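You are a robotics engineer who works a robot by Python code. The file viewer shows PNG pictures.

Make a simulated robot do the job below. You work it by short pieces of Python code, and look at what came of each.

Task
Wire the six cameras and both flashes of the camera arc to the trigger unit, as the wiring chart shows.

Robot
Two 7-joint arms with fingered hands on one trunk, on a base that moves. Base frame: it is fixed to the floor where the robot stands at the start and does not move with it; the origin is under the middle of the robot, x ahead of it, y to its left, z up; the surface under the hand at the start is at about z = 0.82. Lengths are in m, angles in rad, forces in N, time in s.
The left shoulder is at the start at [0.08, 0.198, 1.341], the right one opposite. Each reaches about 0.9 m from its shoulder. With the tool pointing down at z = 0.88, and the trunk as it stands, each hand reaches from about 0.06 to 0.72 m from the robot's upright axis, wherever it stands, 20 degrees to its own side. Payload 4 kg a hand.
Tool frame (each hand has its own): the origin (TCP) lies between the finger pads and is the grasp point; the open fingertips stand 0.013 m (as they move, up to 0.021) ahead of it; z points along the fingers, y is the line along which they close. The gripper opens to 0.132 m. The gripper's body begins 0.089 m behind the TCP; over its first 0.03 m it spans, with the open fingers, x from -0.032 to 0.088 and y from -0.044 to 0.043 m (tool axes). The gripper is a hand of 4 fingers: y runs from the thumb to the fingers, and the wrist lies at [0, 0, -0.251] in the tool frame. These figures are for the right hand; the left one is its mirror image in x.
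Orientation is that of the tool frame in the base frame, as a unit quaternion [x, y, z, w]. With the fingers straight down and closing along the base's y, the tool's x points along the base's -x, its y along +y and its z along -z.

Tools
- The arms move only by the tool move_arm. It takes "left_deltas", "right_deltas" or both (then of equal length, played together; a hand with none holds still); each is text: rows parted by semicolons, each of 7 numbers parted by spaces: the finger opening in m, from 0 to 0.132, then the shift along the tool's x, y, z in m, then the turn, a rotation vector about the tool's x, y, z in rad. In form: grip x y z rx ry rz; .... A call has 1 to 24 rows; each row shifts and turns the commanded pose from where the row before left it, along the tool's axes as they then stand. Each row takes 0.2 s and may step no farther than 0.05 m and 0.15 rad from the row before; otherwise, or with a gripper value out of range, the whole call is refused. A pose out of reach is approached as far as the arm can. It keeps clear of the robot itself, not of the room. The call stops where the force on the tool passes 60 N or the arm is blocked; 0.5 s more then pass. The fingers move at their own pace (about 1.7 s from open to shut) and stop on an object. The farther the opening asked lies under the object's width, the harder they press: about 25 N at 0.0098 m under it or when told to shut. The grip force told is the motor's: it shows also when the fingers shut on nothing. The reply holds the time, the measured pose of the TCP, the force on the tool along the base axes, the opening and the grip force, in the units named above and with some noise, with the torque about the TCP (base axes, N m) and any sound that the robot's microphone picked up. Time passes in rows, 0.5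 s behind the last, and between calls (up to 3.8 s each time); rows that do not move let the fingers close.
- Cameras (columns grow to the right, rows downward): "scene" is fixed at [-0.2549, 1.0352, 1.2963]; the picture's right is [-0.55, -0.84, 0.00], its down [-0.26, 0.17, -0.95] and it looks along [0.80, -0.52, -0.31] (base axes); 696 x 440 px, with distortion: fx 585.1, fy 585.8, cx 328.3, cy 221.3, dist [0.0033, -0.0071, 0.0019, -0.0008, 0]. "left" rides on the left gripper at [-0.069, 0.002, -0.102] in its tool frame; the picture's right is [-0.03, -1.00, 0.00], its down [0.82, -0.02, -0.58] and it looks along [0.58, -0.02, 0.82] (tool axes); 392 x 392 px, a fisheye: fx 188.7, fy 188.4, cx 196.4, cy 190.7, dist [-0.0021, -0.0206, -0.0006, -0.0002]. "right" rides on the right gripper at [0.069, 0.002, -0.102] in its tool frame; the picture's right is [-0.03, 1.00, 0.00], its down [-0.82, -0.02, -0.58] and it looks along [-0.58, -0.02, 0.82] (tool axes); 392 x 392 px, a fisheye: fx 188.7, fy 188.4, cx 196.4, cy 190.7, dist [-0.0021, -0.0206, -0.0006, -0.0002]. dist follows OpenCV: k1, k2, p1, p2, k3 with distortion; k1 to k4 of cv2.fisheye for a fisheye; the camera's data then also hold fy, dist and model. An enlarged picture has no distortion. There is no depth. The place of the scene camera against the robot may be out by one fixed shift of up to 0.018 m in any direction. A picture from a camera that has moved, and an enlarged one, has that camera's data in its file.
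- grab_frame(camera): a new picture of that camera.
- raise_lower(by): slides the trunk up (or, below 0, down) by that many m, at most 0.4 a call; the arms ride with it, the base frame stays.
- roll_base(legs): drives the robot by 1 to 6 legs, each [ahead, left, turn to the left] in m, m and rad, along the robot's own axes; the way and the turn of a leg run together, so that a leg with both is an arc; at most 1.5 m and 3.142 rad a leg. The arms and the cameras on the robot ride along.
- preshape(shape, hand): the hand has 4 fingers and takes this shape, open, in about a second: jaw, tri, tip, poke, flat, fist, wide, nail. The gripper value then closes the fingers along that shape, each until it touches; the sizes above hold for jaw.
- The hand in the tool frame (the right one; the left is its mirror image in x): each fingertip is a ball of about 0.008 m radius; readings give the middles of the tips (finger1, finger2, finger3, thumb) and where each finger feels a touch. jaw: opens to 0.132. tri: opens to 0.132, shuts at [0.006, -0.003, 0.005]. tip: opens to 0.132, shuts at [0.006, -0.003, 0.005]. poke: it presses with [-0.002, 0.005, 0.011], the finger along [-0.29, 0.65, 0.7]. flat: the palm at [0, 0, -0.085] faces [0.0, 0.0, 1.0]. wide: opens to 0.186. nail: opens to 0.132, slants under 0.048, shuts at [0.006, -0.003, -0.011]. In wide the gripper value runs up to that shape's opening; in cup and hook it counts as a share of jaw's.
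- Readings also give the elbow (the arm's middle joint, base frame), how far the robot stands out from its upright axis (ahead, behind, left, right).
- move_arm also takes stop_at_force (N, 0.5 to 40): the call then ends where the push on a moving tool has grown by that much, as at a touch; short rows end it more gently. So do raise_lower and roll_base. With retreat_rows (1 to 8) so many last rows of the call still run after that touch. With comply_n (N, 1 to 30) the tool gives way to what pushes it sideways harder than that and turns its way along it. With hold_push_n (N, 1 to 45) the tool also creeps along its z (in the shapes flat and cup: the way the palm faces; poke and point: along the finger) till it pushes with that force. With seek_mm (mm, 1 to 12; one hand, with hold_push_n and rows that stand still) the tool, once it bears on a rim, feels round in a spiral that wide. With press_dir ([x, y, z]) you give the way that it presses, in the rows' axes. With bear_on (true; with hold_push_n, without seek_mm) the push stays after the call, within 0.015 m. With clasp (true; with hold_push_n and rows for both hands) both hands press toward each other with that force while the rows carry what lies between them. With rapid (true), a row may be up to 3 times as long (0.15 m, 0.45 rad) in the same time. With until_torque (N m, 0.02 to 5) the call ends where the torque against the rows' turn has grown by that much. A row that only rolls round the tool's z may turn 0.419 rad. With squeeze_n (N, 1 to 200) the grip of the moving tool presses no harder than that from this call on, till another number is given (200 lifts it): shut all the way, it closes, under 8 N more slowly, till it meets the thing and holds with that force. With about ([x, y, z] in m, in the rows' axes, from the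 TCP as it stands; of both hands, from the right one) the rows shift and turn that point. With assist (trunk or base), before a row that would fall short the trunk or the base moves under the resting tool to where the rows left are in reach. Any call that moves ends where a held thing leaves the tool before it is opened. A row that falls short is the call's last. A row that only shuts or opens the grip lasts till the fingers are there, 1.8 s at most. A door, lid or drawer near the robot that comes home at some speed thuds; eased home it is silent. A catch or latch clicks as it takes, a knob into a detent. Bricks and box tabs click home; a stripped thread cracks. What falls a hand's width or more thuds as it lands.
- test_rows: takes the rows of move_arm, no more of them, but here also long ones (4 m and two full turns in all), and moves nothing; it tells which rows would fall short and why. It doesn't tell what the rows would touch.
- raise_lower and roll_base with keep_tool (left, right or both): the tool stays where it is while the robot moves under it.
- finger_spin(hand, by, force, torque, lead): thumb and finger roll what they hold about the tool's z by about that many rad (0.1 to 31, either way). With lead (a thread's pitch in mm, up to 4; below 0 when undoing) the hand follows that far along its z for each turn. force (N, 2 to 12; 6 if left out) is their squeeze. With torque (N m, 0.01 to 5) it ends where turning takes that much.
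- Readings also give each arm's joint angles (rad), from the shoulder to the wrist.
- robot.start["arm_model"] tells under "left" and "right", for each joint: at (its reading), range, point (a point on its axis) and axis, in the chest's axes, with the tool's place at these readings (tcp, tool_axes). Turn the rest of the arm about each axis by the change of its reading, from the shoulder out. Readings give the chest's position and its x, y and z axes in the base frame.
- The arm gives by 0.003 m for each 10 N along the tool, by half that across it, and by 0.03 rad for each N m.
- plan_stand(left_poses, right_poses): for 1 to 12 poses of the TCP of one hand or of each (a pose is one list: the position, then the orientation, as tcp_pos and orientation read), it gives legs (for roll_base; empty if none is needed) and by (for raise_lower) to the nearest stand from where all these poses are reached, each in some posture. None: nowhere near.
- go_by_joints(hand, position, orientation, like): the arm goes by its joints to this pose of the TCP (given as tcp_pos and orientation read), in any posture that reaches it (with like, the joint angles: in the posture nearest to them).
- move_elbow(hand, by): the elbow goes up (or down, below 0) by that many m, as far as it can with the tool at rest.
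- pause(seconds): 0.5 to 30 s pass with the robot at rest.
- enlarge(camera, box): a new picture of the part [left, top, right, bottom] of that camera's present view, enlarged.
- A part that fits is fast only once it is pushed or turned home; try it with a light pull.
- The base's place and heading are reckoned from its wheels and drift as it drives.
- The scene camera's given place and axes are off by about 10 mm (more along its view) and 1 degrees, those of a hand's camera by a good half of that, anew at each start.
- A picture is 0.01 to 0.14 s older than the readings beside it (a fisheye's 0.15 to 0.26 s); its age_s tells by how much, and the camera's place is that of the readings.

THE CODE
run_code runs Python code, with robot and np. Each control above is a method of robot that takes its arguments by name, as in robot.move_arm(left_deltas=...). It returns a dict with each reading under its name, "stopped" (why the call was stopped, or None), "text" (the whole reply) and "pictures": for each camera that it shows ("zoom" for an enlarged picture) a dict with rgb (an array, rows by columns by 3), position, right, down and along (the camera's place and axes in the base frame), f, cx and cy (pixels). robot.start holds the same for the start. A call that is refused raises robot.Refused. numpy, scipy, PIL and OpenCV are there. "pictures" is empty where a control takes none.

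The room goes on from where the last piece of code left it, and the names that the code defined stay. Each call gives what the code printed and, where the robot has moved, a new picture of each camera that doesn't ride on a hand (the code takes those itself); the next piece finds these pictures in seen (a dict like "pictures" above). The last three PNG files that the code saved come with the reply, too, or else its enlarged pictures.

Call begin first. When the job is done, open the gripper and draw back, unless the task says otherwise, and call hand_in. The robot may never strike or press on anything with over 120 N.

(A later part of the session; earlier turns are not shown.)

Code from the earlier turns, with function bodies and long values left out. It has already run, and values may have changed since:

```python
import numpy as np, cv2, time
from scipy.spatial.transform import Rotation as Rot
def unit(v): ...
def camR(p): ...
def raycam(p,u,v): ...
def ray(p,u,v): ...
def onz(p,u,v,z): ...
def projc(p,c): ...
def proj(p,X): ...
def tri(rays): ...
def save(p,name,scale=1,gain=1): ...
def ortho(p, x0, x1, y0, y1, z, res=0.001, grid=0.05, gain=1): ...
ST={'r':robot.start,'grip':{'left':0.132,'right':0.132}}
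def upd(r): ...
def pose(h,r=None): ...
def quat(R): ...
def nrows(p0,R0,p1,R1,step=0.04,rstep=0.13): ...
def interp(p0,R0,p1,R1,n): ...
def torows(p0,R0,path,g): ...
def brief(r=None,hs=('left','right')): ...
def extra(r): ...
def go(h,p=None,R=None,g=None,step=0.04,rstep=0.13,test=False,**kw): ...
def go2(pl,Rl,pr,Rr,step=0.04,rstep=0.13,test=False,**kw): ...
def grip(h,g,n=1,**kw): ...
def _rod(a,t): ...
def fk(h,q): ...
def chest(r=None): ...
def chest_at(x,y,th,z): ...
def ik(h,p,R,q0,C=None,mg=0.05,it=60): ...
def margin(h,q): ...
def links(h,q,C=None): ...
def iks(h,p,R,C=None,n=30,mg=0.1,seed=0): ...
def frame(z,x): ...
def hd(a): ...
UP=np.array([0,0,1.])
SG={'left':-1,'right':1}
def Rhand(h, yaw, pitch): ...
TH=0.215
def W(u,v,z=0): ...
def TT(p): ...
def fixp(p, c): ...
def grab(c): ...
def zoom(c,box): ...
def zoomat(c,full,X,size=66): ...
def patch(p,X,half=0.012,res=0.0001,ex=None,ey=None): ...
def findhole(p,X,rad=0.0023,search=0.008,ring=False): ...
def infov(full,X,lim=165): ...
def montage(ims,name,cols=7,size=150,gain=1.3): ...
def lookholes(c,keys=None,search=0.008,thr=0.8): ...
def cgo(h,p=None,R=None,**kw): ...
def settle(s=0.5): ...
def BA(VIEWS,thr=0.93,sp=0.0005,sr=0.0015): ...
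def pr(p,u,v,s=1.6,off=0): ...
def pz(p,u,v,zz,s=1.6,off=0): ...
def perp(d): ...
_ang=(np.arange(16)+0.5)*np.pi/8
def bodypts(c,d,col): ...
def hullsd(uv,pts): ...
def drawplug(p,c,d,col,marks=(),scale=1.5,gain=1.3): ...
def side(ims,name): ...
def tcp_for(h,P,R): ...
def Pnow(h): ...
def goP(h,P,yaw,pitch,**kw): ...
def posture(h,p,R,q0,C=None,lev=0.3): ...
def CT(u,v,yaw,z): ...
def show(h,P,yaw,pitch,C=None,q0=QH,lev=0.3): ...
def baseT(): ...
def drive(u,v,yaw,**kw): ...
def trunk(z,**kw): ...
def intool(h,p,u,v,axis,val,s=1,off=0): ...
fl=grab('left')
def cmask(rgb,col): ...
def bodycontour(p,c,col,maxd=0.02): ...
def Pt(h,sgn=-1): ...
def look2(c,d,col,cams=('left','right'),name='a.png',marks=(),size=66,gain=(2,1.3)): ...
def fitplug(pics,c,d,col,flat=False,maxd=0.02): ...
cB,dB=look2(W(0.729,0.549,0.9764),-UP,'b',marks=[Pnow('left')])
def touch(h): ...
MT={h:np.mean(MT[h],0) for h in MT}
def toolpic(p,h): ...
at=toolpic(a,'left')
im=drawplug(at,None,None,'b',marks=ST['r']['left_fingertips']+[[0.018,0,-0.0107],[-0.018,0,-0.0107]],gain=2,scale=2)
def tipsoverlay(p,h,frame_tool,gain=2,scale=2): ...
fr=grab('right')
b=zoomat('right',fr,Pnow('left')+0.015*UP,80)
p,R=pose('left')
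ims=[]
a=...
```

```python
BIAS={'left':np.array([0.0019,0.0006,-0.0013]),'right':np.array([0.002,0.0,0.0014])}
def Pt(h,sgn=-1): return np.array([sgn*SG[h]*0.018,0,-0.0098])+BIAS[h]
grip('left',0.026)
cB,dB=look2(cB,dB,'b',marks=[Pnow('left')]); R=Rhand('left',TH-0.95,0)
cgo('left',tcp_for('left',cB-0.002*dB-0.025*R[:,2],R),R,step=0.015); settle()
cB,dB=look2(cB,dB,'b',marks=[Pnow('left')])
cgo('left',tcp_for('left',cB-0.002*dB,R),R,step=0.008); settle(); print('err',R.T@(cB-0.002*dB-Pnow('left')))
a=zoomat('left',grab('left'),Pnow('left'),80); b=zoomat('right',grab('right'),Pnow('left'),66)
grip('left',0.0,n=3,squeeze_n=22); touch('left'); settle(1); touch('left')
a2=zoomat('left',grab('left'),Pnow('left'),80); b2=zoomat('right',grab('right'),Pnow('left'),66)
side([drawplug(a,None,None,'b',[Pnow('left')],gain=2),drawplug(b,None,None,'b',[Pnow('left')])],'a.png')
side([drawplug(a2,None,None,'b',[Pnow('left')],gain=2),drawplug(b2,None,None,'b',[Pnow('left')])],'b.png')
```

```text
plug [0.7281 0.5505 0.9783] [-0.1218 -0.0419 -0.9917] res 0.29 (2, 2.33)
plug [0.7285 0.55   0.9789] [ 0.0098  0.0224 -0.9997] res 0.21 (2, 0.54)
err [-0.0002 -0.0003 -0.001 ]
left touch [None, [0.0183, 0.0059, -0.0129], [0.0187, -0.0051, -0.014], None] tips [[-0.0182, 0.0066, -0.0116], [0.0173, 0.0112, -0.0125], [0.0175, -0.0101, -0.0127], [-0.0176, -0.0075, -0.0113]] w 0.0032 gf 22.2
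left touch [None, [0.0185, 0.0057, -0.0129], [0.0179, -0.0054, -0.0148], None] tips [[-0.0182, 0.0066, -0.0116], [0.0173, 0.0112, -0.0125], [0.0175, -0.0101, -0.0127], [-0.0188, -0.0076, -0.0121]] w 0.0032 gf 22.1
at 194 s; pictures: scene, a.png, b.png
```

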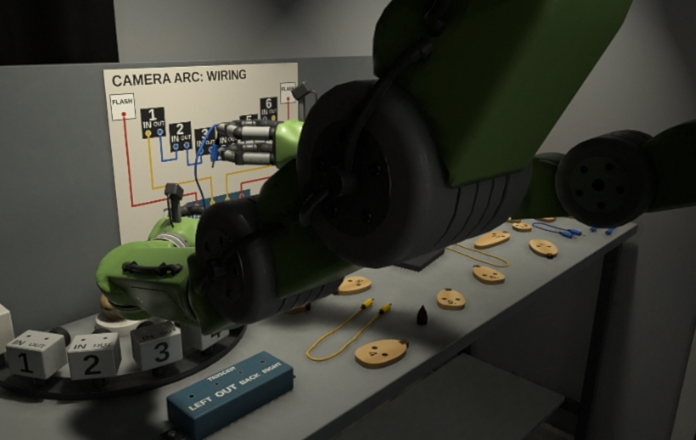

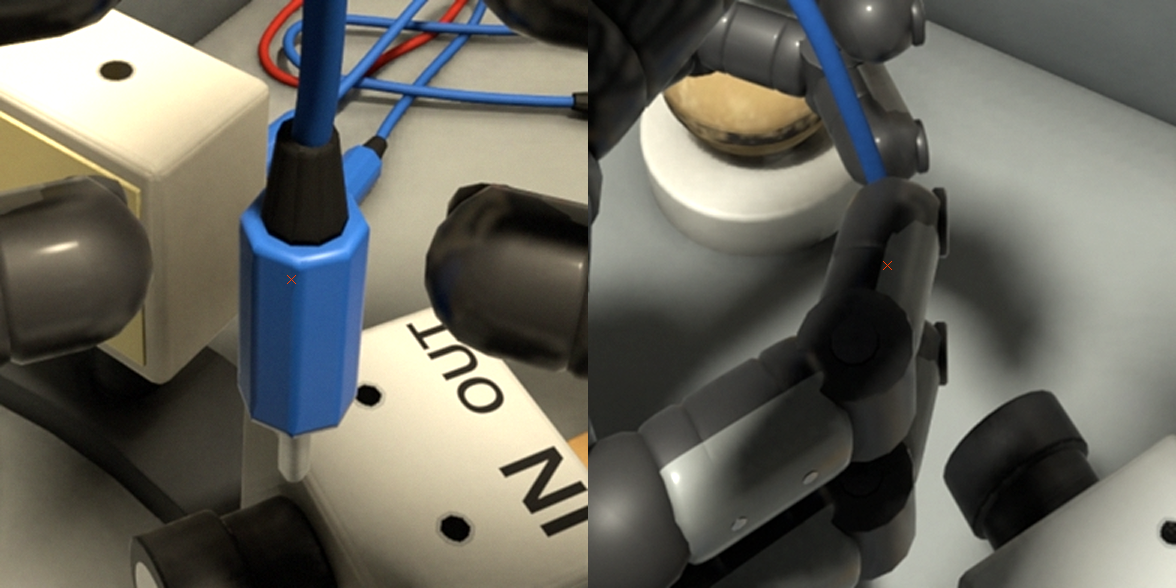

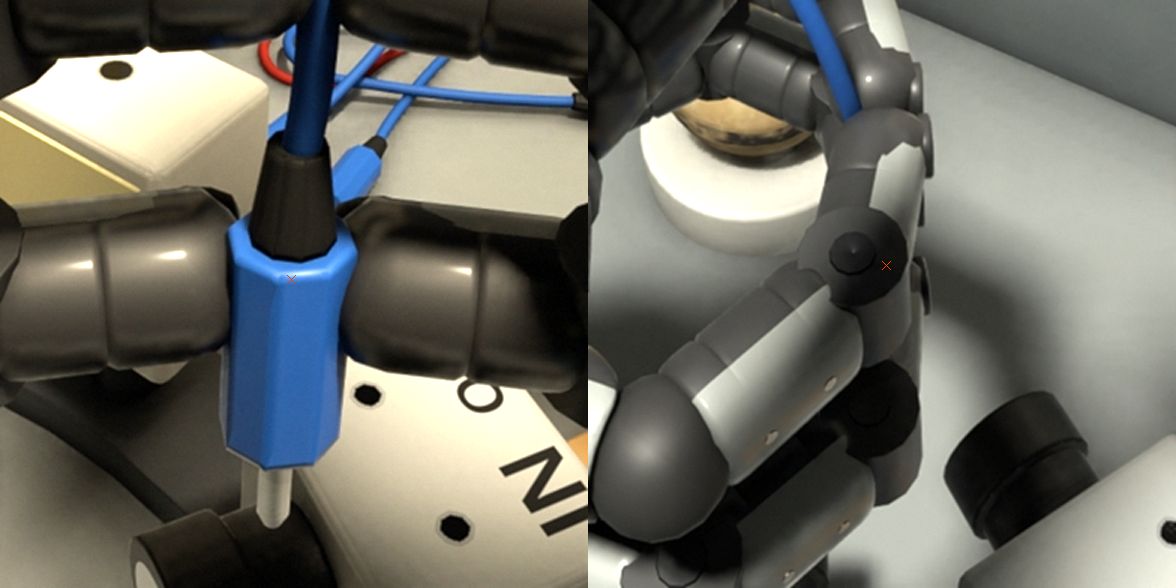

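```python
for i in range(4): settle(2.5); touch('left')
a3=zoomat('left',grab('left'),Pnow('left'),80)
side([drawplug(a2,None,None,'b',[Pnow('left')],gain=2),drawplug(a3,None,None,'b',[Pnow('left')],gain=2)],'b.png')
```

```text
left touch [None, [0.0183, 0.006, -0.0129], [0.0179, -0.0047, -0.014], None] tips [[-0.0182, 0.0066, -0.0116], [0.0173, 0.0112, -0.0125], [0.0175, -0.0101, -0.0127], [-0.0188, -0.0076, -0.0121]] w 0.0032 gf 22.2
left touch [None, [0.0172, 0.0061, -0.0127], [0.0171, -0.0055, -0.0144], None] tips [[-0.0182, 0.0066, -0.0116], [0.0173, 0.0112, -0.0125], [0.0175, -0.0101, -0.0127], [-0.0188, -0.0076, -0.0121]] w 0.0032 gf 22.4
left touch [None, [0.0175, 0.0059, -0.0128], [0.018, -0.0049, -0.0143], None] tips [[-0.0182, 0.0066, -0.0116], [0.0173, 0.0112, -0.0125], [0.0175, -0.0101, -0.0127], [-0.0188, -0.0076, -0.0121]] w 0.0032 gf 21.6
left touch [None, [0.0181, 0.0058, -0.0126], [0.0181, -0.0046, -0.0138], None] tips [[-0.0182, 0.0066, -0.0116], [0.0173, 0.0112, -0.0125], [0.0175, -0.0101, -0.0127], [-0.0188, -0.0076, -0.0121]] w 0.0032 gf 22.1
at 204 s; pictures: scene, b.png
```

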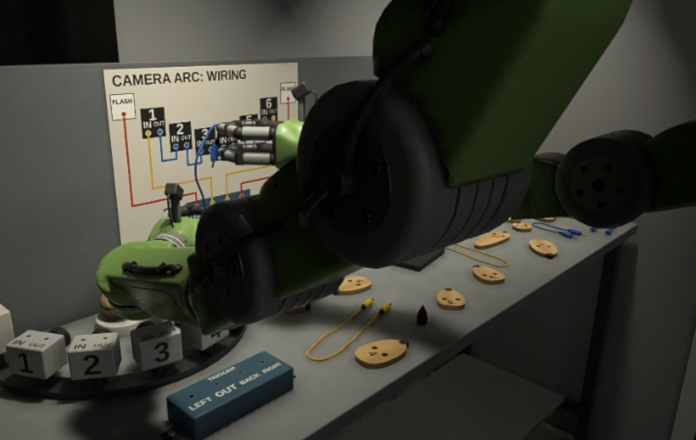

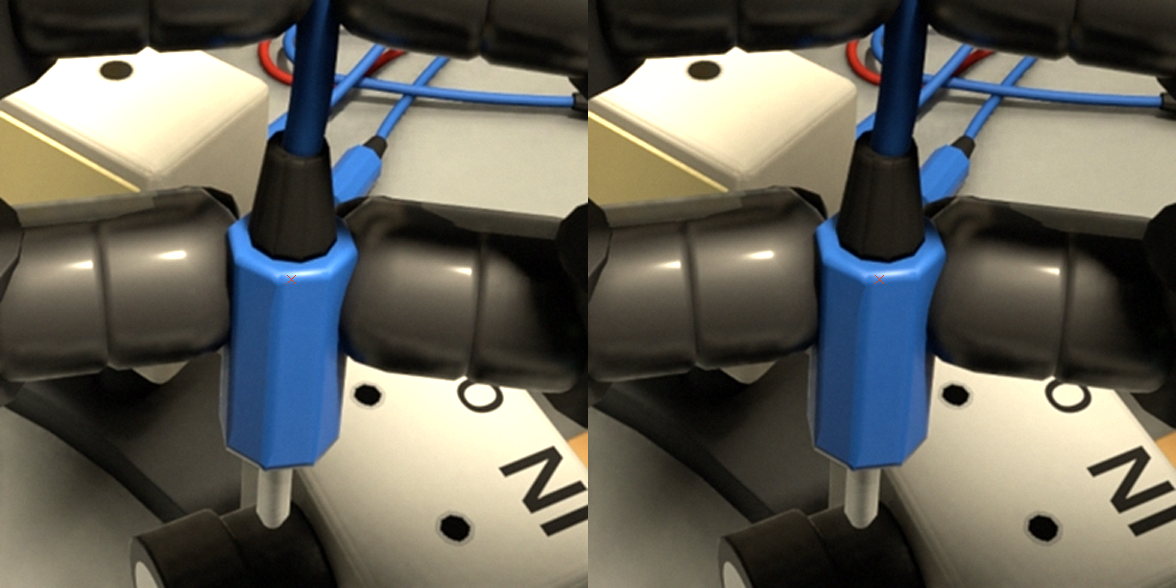

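```python
def drive(u,v,yaw,**kw):
    b=baseT(); d=np.array([u-b[0],v-b[1]]); th=yaw-b[2]; a=b[2]+th/2; c,s=np.cos(a),np.sin(a); k=1/np.sinc(th/2/np.pi)
    r=upd(robot.roll_base(legs=[[float(k*(c*d[0]+s*d[1])),float(k*(-s*d[0]+c*d[1])),float(th)]],**kw))
    if r['stopped']: raise RuntimeError(r['stopped'])
    settle(); print('base',baseT()); return r
def goPP(Pl,yl,Pr,yr,pl=0,pr_=0,**kw):
    Rl=Rhand('left',TH+yl,pl); Rr=Rhand('right',TH+yr,pr_)
    a=(tcp_for('left',W(*Pl),Rl),Rl,tcp_for('right',W(*Pr),Rr),Rr)
    t=go2(*a,test=True,**kw)
    if not t.startswith('every row is in reach'): raise RuntimeError(t)
    r=go2(*a,**kw)
    if r['stopped']: raise RuntimeError(r['stopped'])
    return r
def st():
    r=ST['r']
    for h in ('left','right'):
        p,R=pose(h); z=R[:,2]
        print(h,'P',TT(Pnow(h)),'yaw %.2f pitch %.2f'%(np.arctan2(z[1],z[0])-TH,-np.arcsin(z[2])),'q',r[h+'_joint angles'],'F',r[h+'_wrist_force'],'w',r[h+'_gripper_width'],'touch',r.get(h+'_touch'))
    print('t',r['t'],'base',baseT(),[l for l in extra(r) if not any(k in l for k in ('_touch','mean force','joints allow','stops so far'))])
def both(name='a.png',gain=(1.6,1.2)):
    global fl,fr
    fl=grab('left'); fr=grab('right'); side([drawplug(fl,None,None,'b',gain=gain[0],scale=1.7),drawplug(fr,None,None,'b',gain=gain[1],scale=1.7)],name)
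drive(0.0,0.38,0.3); st()
goPP((0.68,0.615,1.03),-0.55,(0.69,0.50,1.09),0.8,step=0.015,rstep=0.06); st()
goPP((0.68,0.60,1.115),-0.5,(0.70,0.50,1.02),0.8,step=0.015,rstep=0.06); settle(); st(); both()
```

```text
base [-0.001   0.3768  0.295   1.3659]
left P [0.7062 0.5608 0.9812] yaw -0.65 pitch 0.00 q [-0.077, 0.499, 0.272, 0.517, 2.08, -1.051, -0.075] F [-0.2, -0.3, 0.2] w 0.0032 touch [None, [0.0174, 0.005, -0.0135], [0.0182, -0.0055, -0.0143], None]
right P [0.6863 0.5212 1.1157] yaw 0.81 pitch 0.00 q [-0.026, -0.384, 1.36, 0.675, 1.562, -0.567, 0.309] F [-0.6, 0.3, 0.1] w 0.0003 touch None
t 206.6 base [-0.001   0.3768  0.295   1.3659] []
left P [0.679  0.6137 1.0306] yaw -0.55 pitch 0.00 q [0.012, 0.195, 0.572, 0.752, 1.881, -1.004, 0.199] F [0.4, -0.2, 0.1] w 0.0032 touch [None, [0.0178, 0.0064, -0.0145], [0.0181, -0.0063, -0.0137], None]
right P [0.6902 0.4994 1.09  ] yaw 0.80 pitch 0.00 q [0.023, -0.363, 1.258, 0.714, 1.658, -0.609, 0.236] F [0.4, 0.1, 0.0] w 0.0003 touch None
t 208.4 base [-0.001   0.3768  0.295   1.3659] []
left P [0.6819 0.599  1.1154] yaw -0.50 pitch -0.00 q [-0.035, 0.049, 0.819, 0.881, 1.634, -0.908, 0.492] F [-0.3, 0.0, 0.3] w 0.0029 touch [None, [0.0181, 0.0058, -0.0148], [0.0177, -0.0048, -0.0142], None]
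right P [0.7    0.5007 1.019 ] yaw 0.80 pitch -0.00 q [0.024, -0.182, 0.918, 0.742, 1.902, -0.62, -0.035] F [-0.2, -0.3, -0.4] w 0.0003 touch None
t 211.5 base [-0.001   0.3768  0.295   1.3659] []
at 212 s; pictures: scene, a.png
```

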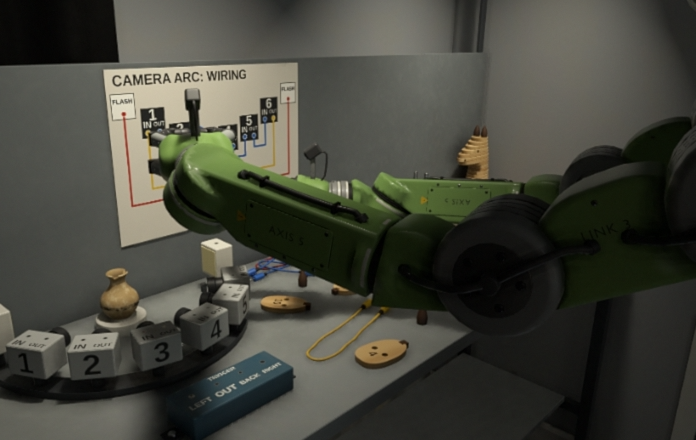

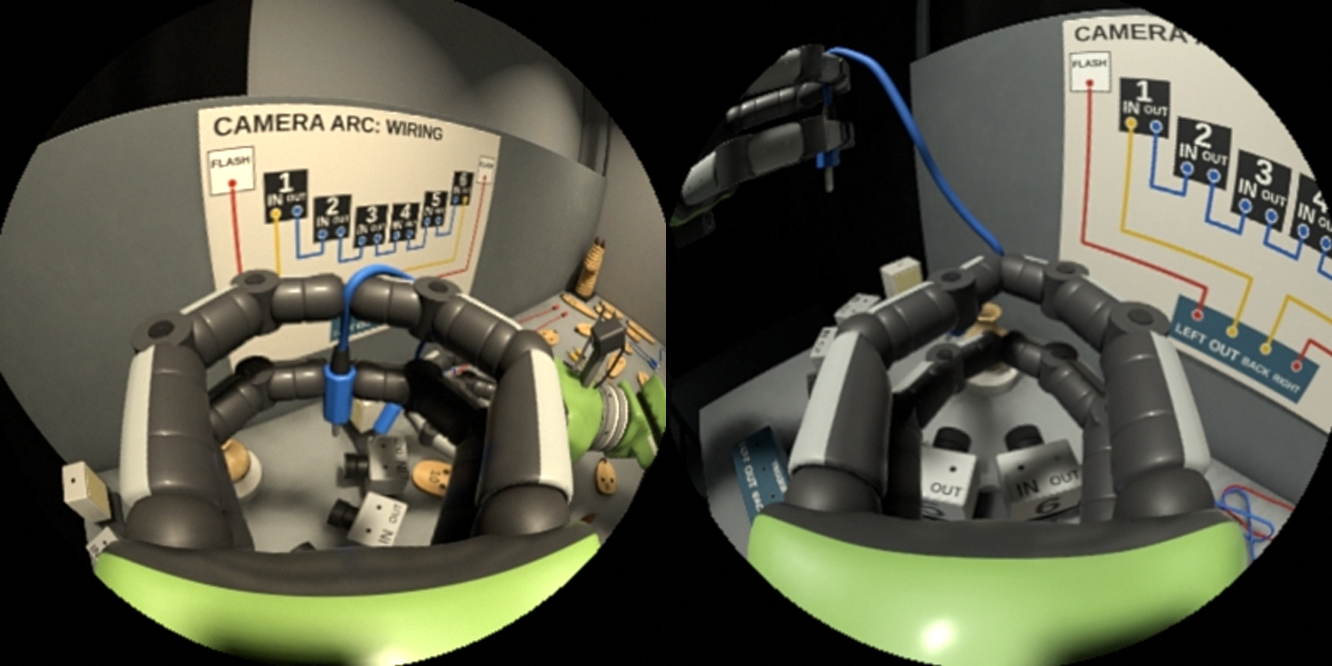

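```python
grip('right',0.03,n=2,squeeze_n=22)
p,R=pose('right'); cgo('right',p-0.05*R[:,2]+[0,0,-0.02],step=0.015)
upd(robot.preshape(shape='nail',hand='right')); grip('right',0.028); settle(2); st(); both()
```

```text
left P [0.6812 0.5994 1.1152] yaw -0.50 pitch -0.00 q [-0.035, 0.047, 0.819, 0.883, 1.634, -0.908, 0.49] F [0.6, -0.5, 0.3] w 0.0033 touch [None, [0.0181, 0.0065, -0.0134], [0.0177, -0.005, -0.0136], None]
right P [0.6647 0.4651 0.9996] yaw 0.80 pitch -0.00 q [0.091, -0.333, 0.93, 0.853, 1.939, -0.702, -0.04] F [1.6, 0.2, -0.3] w 0.0274 touch None
t 219.8 base [-0.001   0.3768  0.295   1.3654] []
at 220 s; pictures: scene, a.png
```

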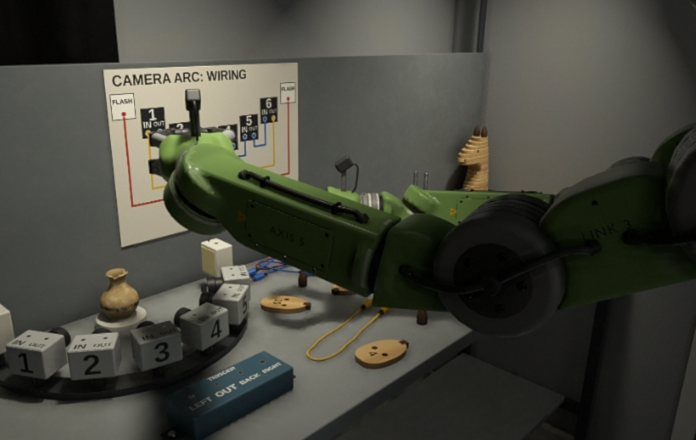

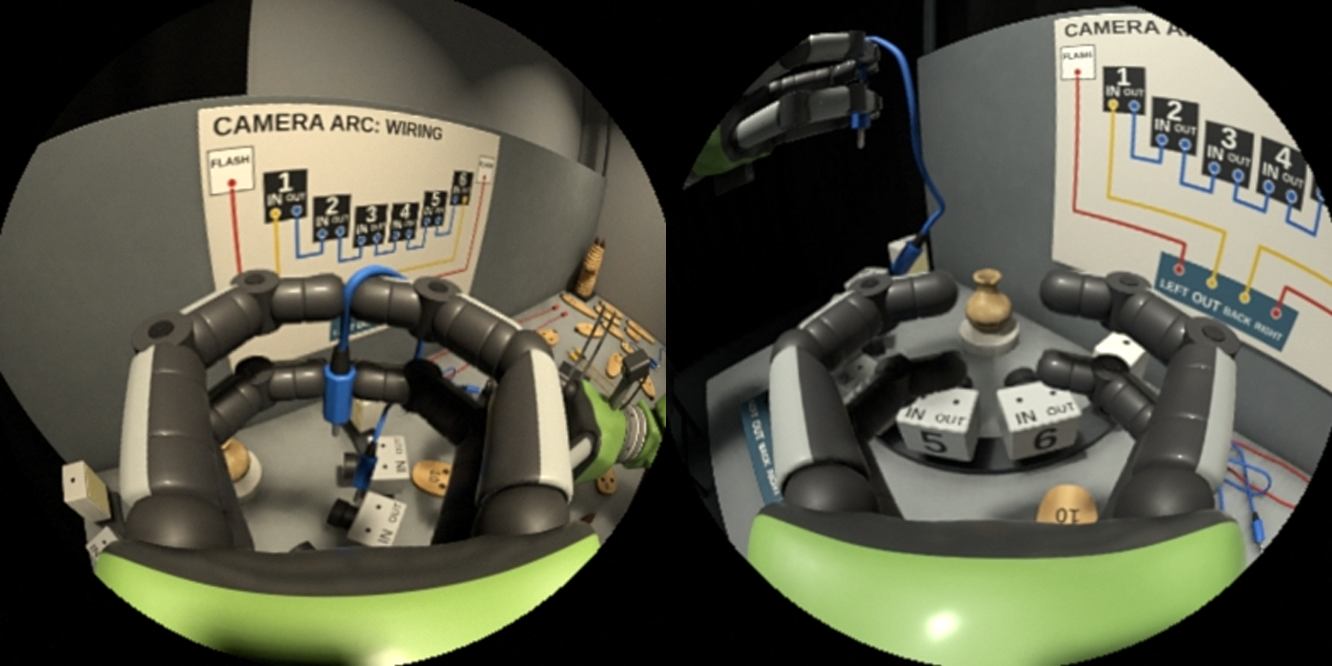

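```python
def click2(ul,vl,ur,vr,s=1.7):
    X,e=tri([pr(fl,ul,vl,s),pr(fr,ur,vr,s,int(round(392*s)))]); print('click',TT(X),np.round(e,4)); return X
A0=click2(365,470,908,258)
cA,dA=look2(A0,W(-0.3,0.3,-1),'b')
```

```text
click [0.6849 0.5723 1.0108] [0.0001 0.0001]
plug [0.684  0.5728 1.0103] [-0.4124  0.5238 -0.7453] res 0.27 (2, 0.19)
at 220 s; pictures: a.png
```

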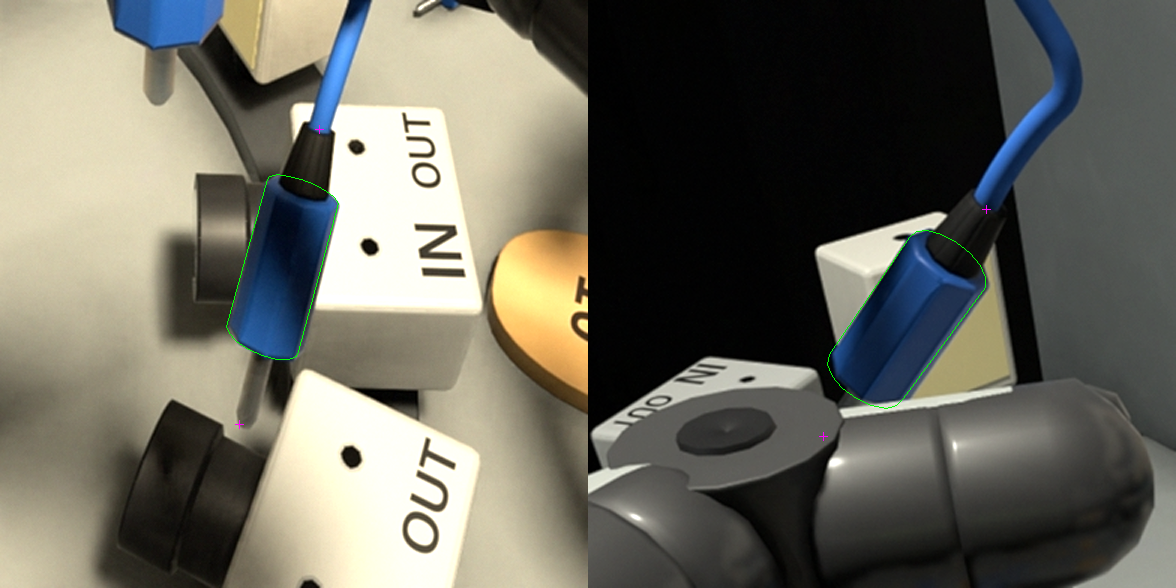

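```python
def Rplug(h,d,yaw,pitch=0):
    z=hd(TH+yaw)*np.cos(pitch)-UP*np.sin(pitch); z=unit(z-d*(z@d)); return frame(z,-SG[h]*d)
def near(h,c,d,yaw,back,pitch=0,up=0.002,**kw):
    R=Rplug(h,d,yaw,pitch); kw.setdefault('step',0.015); kw.setdefault('rstep',0.08)
    cgo(h,tcp_for(h,c-up*d-back*R[:,2],R),R,**kw); settle(); return R
near('right',cA,dA,0.8,0.06); near('right',cA,dA,0.8,0.025); st()
cA,dA=look2(cA,dA,'b',marks=[Pnow('right')])
```

```text
left P [0.6811 0.5997 1.1152] yaw -0.50 pitch -0.00 q [-0.035, 0.049, 0.81, 0.881, 1.642, -0.906, 0.478] F [-0.2, 0.2, -0.2] w 0.0033 touch [None, [0.0182, 0.0059, -0.0136], [0.0183, -0.0052, -0.014], None]
right P [0.6649 0.5542 1.0113] yaw 0.74 pitch -0.07 q [-0.134, -0.182, 0.827, 0.768, 2.293, -0.445, 0.22] F [0.1, -1.1, 0.2] w 0.0274 touch None
t 224.3 base [-0.001   0.3768  0.295   1.3688] []
plug [0.6841 0.5726 1.0105] [-0.3946  0.5007 -0.7705] res 0.21 (2, 0.24)
at 224 s; pictures: scene, a.png
```

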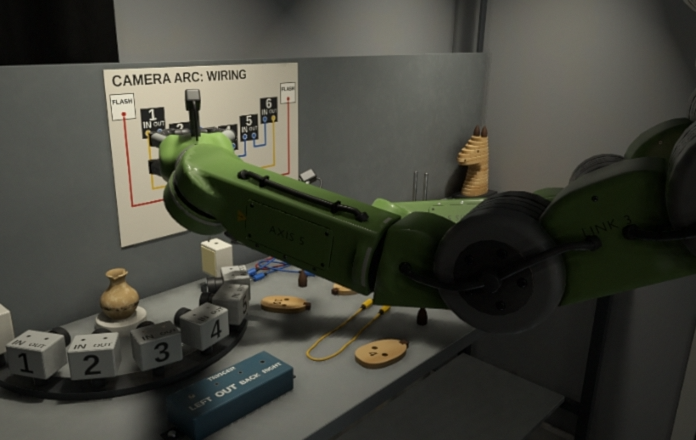

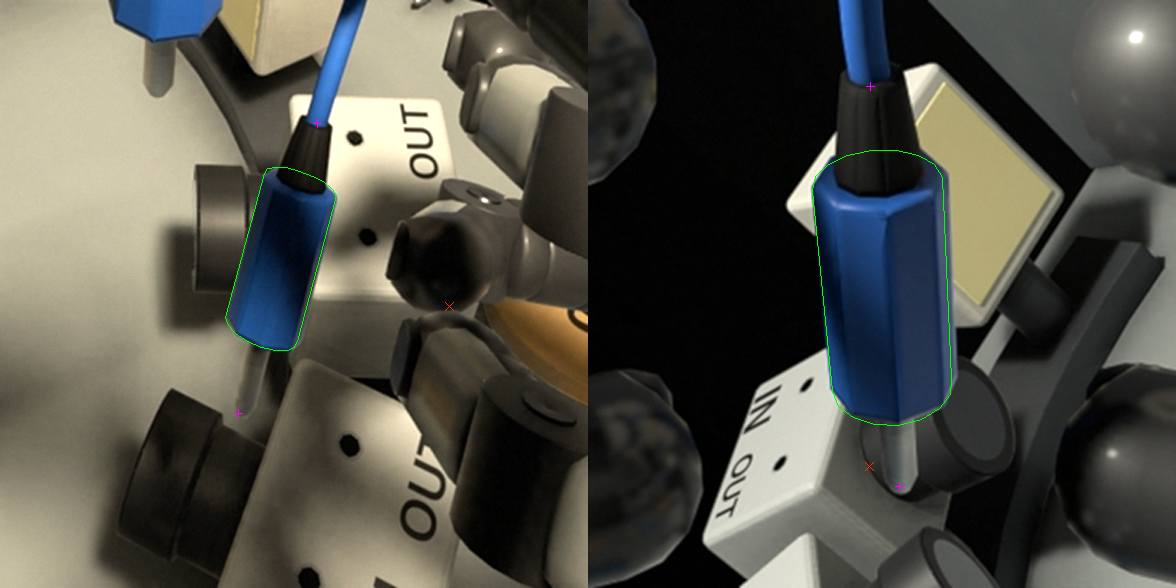

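```python
def closeon(h,c,d,yaw,pitch=0,up=0.002,sq=22):
    R=near(h,c,d,yaw,0.0,pitch,up,step=0.008); e=R.T@(c-up*d-Pnow(h)); print('err',e)
    if np.abs(e).max()>0.0008:
        p,_=pose(h); go(h,p+R@e,R); settle(); print('err',R.T@(c-up*d-Pnow(h)))
    grip(h,0.0,n=3,squeeze_n=sq); settle(1); touch(h)
closeon('right',cA,dA,0.8)
a=zoomat('left',grab('left'),Pnow('right'),80); b=zoomat('right',grab('right'),Pnow('right'),80)
side([drawplug(a,None,None,'b',[Pnow('right')],gain=2),drawplug(b,None,None,'b',[Pnow('right')])],'a.png')
```

```text
err [-0.0007 -0.0012 -0.0008]
err [0.0014 0.0001 0.0005]
right touch [None, [-0.0188, 0.0061, -0.0109], [-0.0185, -0.0057, -0.0126], None] tips [[0.0182, 0.0028, -0.0109], [-0.0189, 0.0112, -0.0126], [-0.0183, -0.0098, -0.0131], [0.0181, -0.0077, -0.0112]] w 0.0001 gf 21.7
at 230 s; pictures: scene, a.png
```

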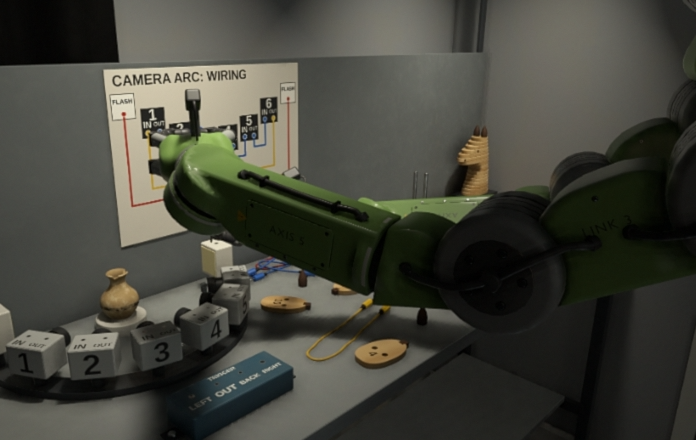

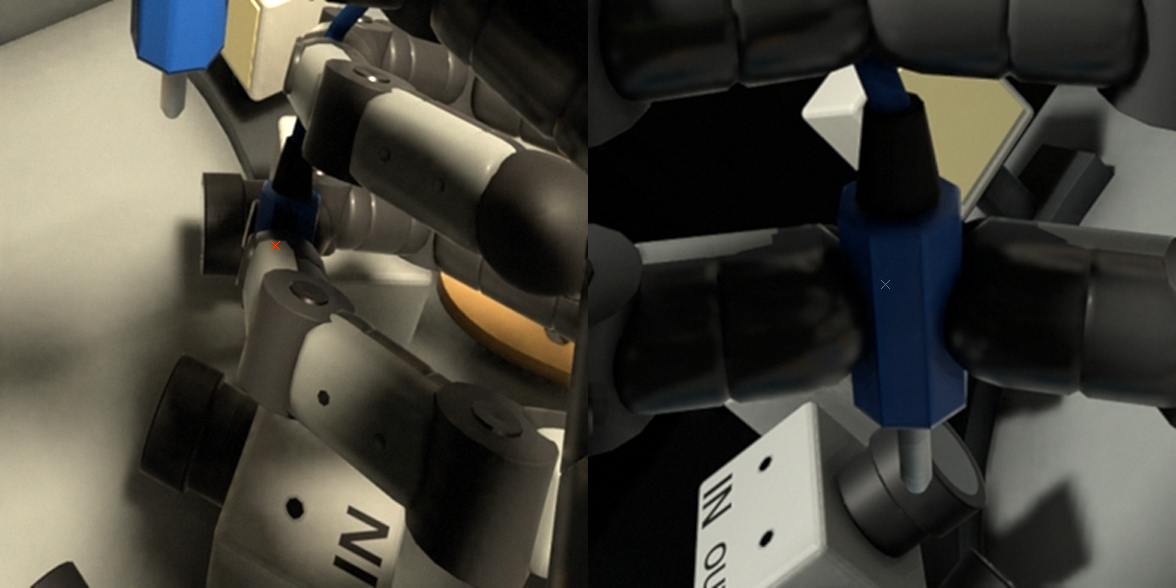

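```python
goPP((0.675,0.60,1.06),-0.5,(0.70,0.52,1.0),0.85,step=0.015,rstep=0.08)
goPP((0.67,0.595,1.0),-0.5,(0.705,0.505,1.0),0.87,step=0.015,rstep=0.08)
trunk(ST['r']['chest position'][2]-0.035); trunk(1.29,keep_tool='both'); settle(); st(); both('c.png')
def inhand_pics(h,size=80):
    o='left' if h=='right' else 'right'; P=Pnow(h)
    return zoomat(h,grab(h),P,size),zoomat(o,grab(o),P,size)
IP={}
for h,n in (('left','a.png'),('right','b.png')):
    IP[h]=inhand_pics(h); side([drawplug(p,None,None,'b',[Pnow(h)],gain=1.8,scale=1.7) for p in IP[h]],n)
```

```text
left P [0.6688 0.5948 0.9644] yaw -0.50 pitch -0.00 q [-0.042, 0.112, 0.52, 0.949, 1.794, -0.876, 0.241] F [0.1, 1.0, -0.3] w 0.0009 touch None
right P [0.7043 0.5058 0.9659] yaw 0.87 pitch -0.00 q [0.052, -0.103, 0.836, 0.791, 1.831, -0.728, 0.105] F [0.1, 0.7, 0.0] w 0.0001 touch [None, [-0.0191, 0.0065, -0.0115], [-0.0177, -0.0044, -0.0123], None]
t 237.3 base [-0.001   0.3768  0.295   1.2989] []
at 237 s; pictures: scene, c.png, a.png, b.png
```

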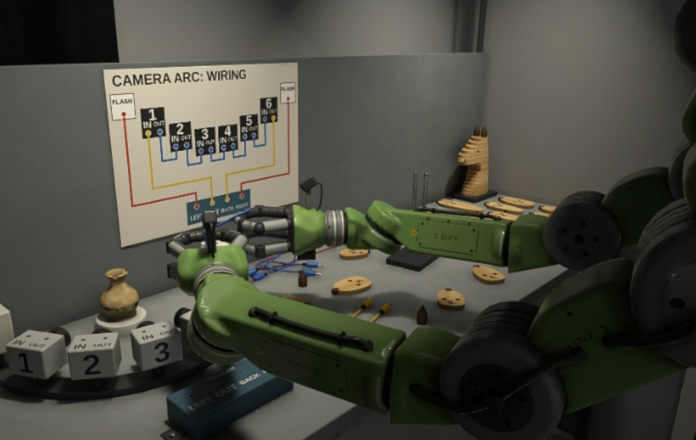

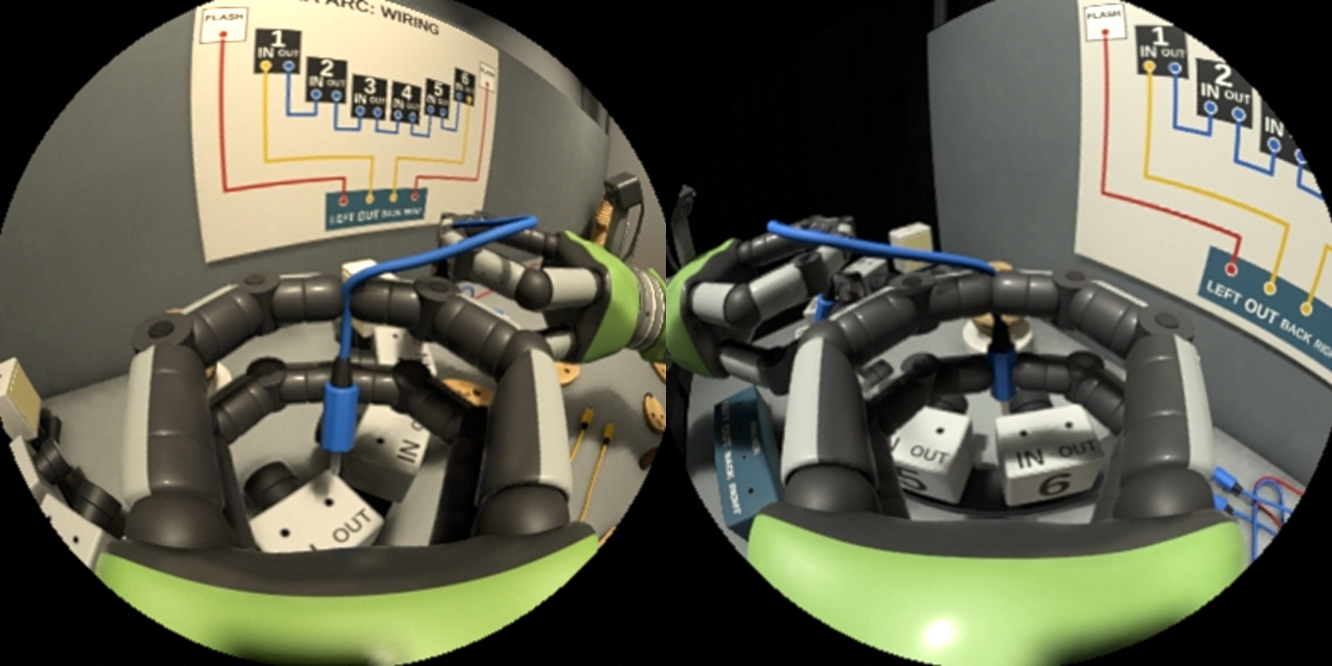

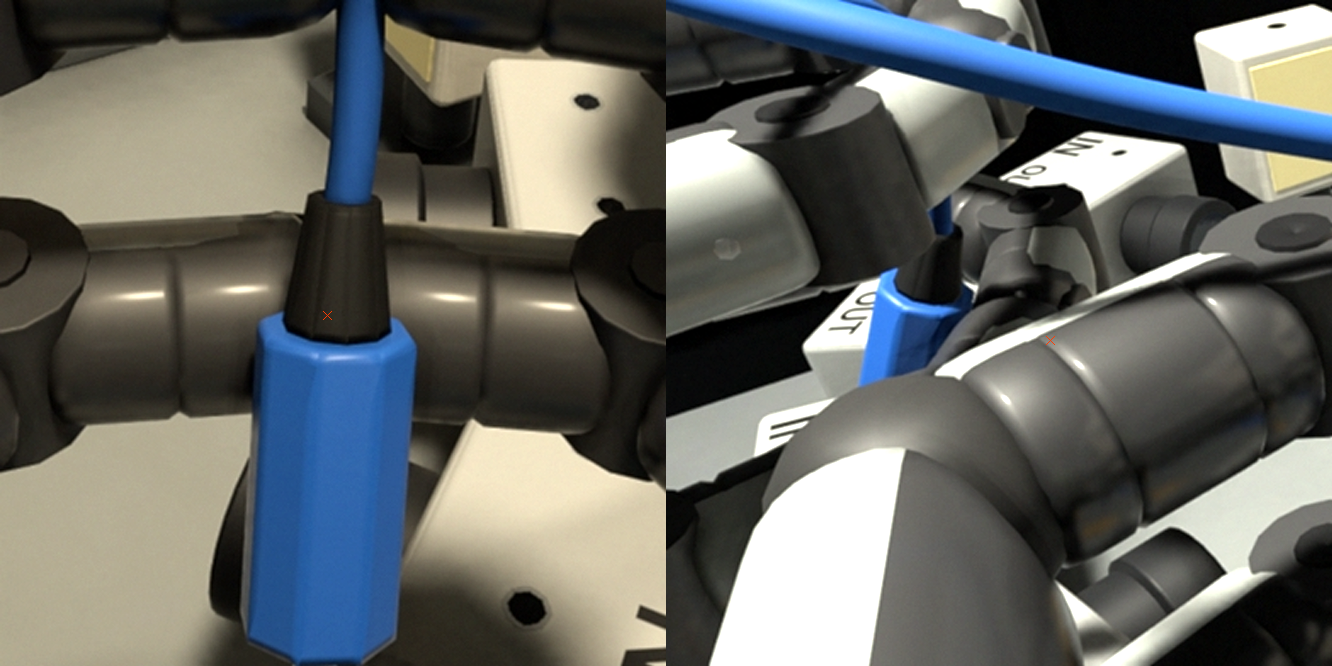

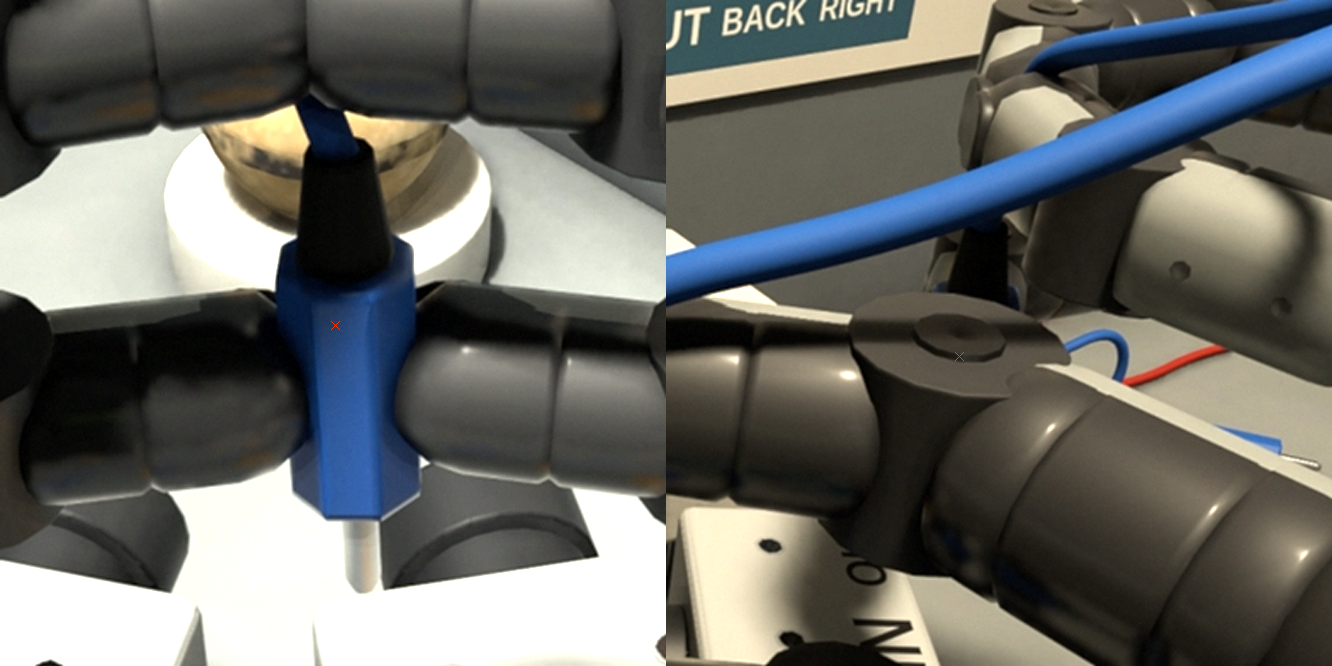

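```python
def Pt(h,sgn=-1): return np.array([sgn*SG[h]*0.018,0,-0.0083])+BIAS[h]
trunk(1.34)
goPP((0.68,0.60,1.02),-0.55,(0.70,0.52,1.11),0.85,step=0.015,rstep=0.08)
grip('left',0.032,n=2)
p,R=pose('left'); cgo('left',p-0.06*R[:,2]+[0,0,-0.03],step=0.012); settle(2); st(); both()
```

```text
left P [0.6277 0.6312 0.9907] yaw -0.55 pitch -0.00 q [0.089, 0.051, 0.52, 0.983, 1.885, -1.101, 0.271] F [0.2, 0.3, 0.5] w 0.0314 touch None
right P [0.6984 0.52   1.1107] yaw 0.85 pitch -0.00 q [0.007, -0.258, 1.194, 0.81, 1.478, -0.675, 0.494] F [-0.7, 1.0, 0.5] w 0.0001 touch [None, [-0.0189, 0.0057, -0.0118], [-0.0179, -0.0054, -0.0129], None]
t 245.7 base [-0.001   0.3768  0.295   1.3441] []
at 246 s; pictures: scene, a.png
```

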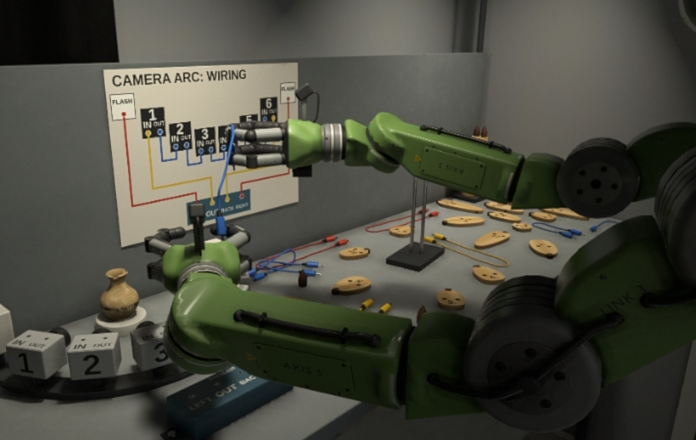

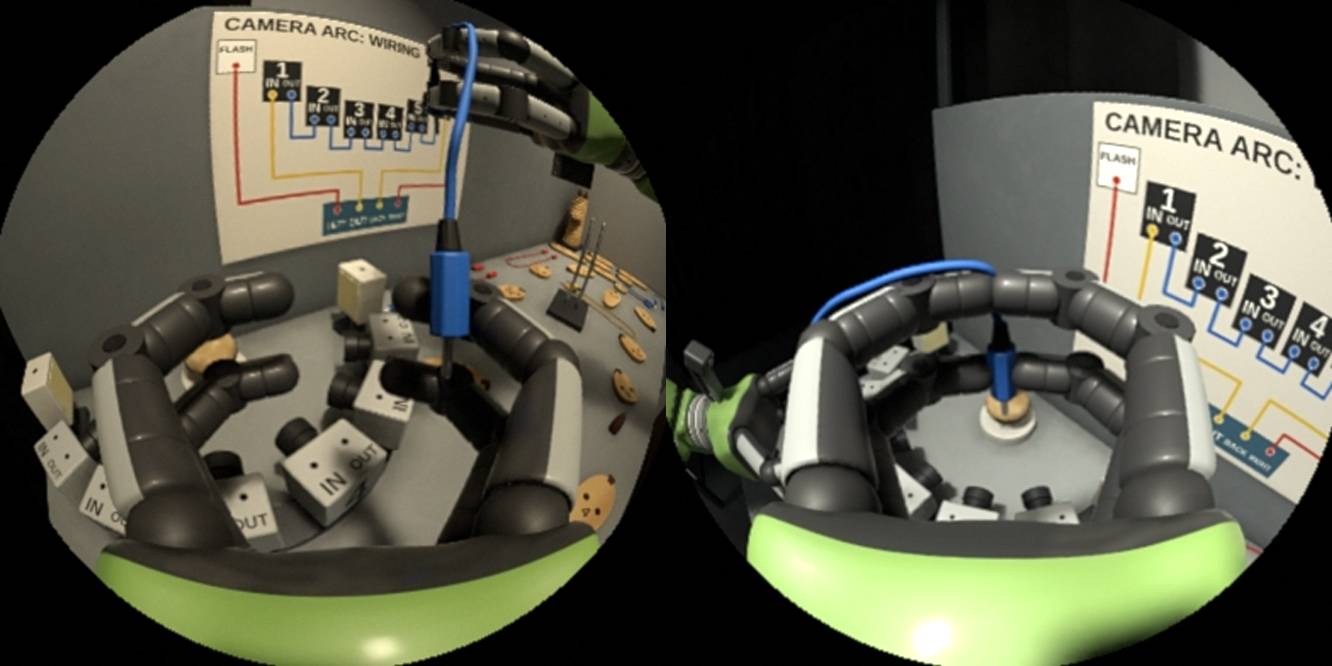

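```python
p,R=pose('left'); cgo('left',p+[0,0,-0.02]+0.025*R[:,1],step=0.01)
p,R=pose('left'); cgo('left',p-0.035*R[:,2],step=0.012); settle(2); st(); both()
```

```text
left P [0.611  0.6711 0.9707] yaw -0.55 pitch -0.00 q [0.188, 0.091, 0.463, 0.934, 1.958, -1.223, 0.237] F [0.3, 0.4, -0.3] w 0.0314 touch None
right P [0.6994 0.5207 1.1113] yaw 0.85 pitch 0.00 q [0.007, -0.258, 1.194, 0.81, 1.478, -0.675, 0.496] F [0.8, -0.1, -0.5] w 0.0 touch [None, [-0.0192, 0.0065, -0.0122], [-0.0179, -0.005, -0.0133], None]
t 250.5 base [-0.001   0.3768  0.295   1.3441] []
at 251 s; pictures: scene, a.png
```

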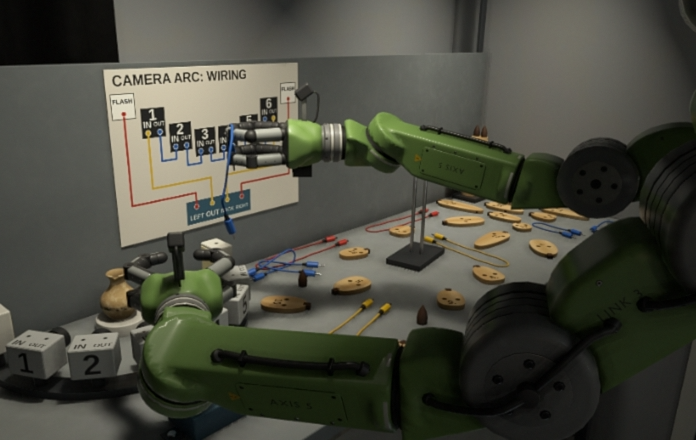

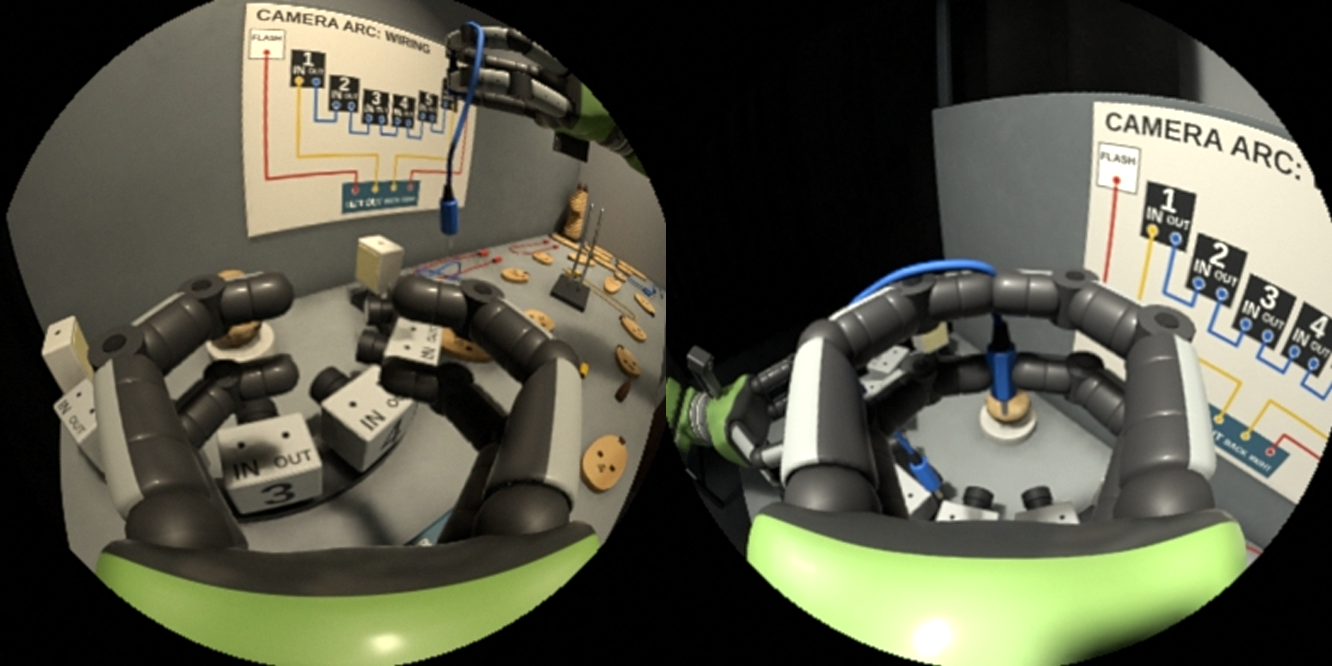

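```python
B0=click2(449,217,927,476)
cB,dB=look2(B0,W(0.1,-0.2,-1),'b',name='b.png')
near('left',cB,dB,-0.7,0.07); near('left',cB,dB,-0.7,0.025); st()
cB,dB=look2(cB,dB,'b',marks=[Pnow('left')])
```

```text
click [0.6612 0.5548 1.0089] [0. 0.]
plug [0.6606 0.555  1.0101] [ 0.056  -0.338  -0.9395] res 0.13 (2, 0.22)
left P [0.6411 0.5704 1.0069] yaw -0.64 pitch -0.26 q [-0.023, 0.218, 0.34, 0.824, 2.34, -1.189, 0.157] F [-0.2, 0.1, 0.5] w 0.0314 touch None
right P [0.6994 0.5204 1.1113] yaw 0.85 pitch -0.00 q [0.007, -0.258, 1.194, 0.81, 1.478, -0.675, 0.496] F [0.5, -0.4, -0.2] w 0.0 touch [None, [-0.0187, 0.0061, -0.0123], [-0.0186, -0.0051, -0.0129], None]
t 254.7 base [-0.001   0.3768  0.295   1.3441] []
plug [0.6623 0.5509 1.0108] [ 0.0594 -0.3675 -0.9281] res 0.19 (2, 0.09)
at 255 s; pictures: scene, b.png, a.png
```

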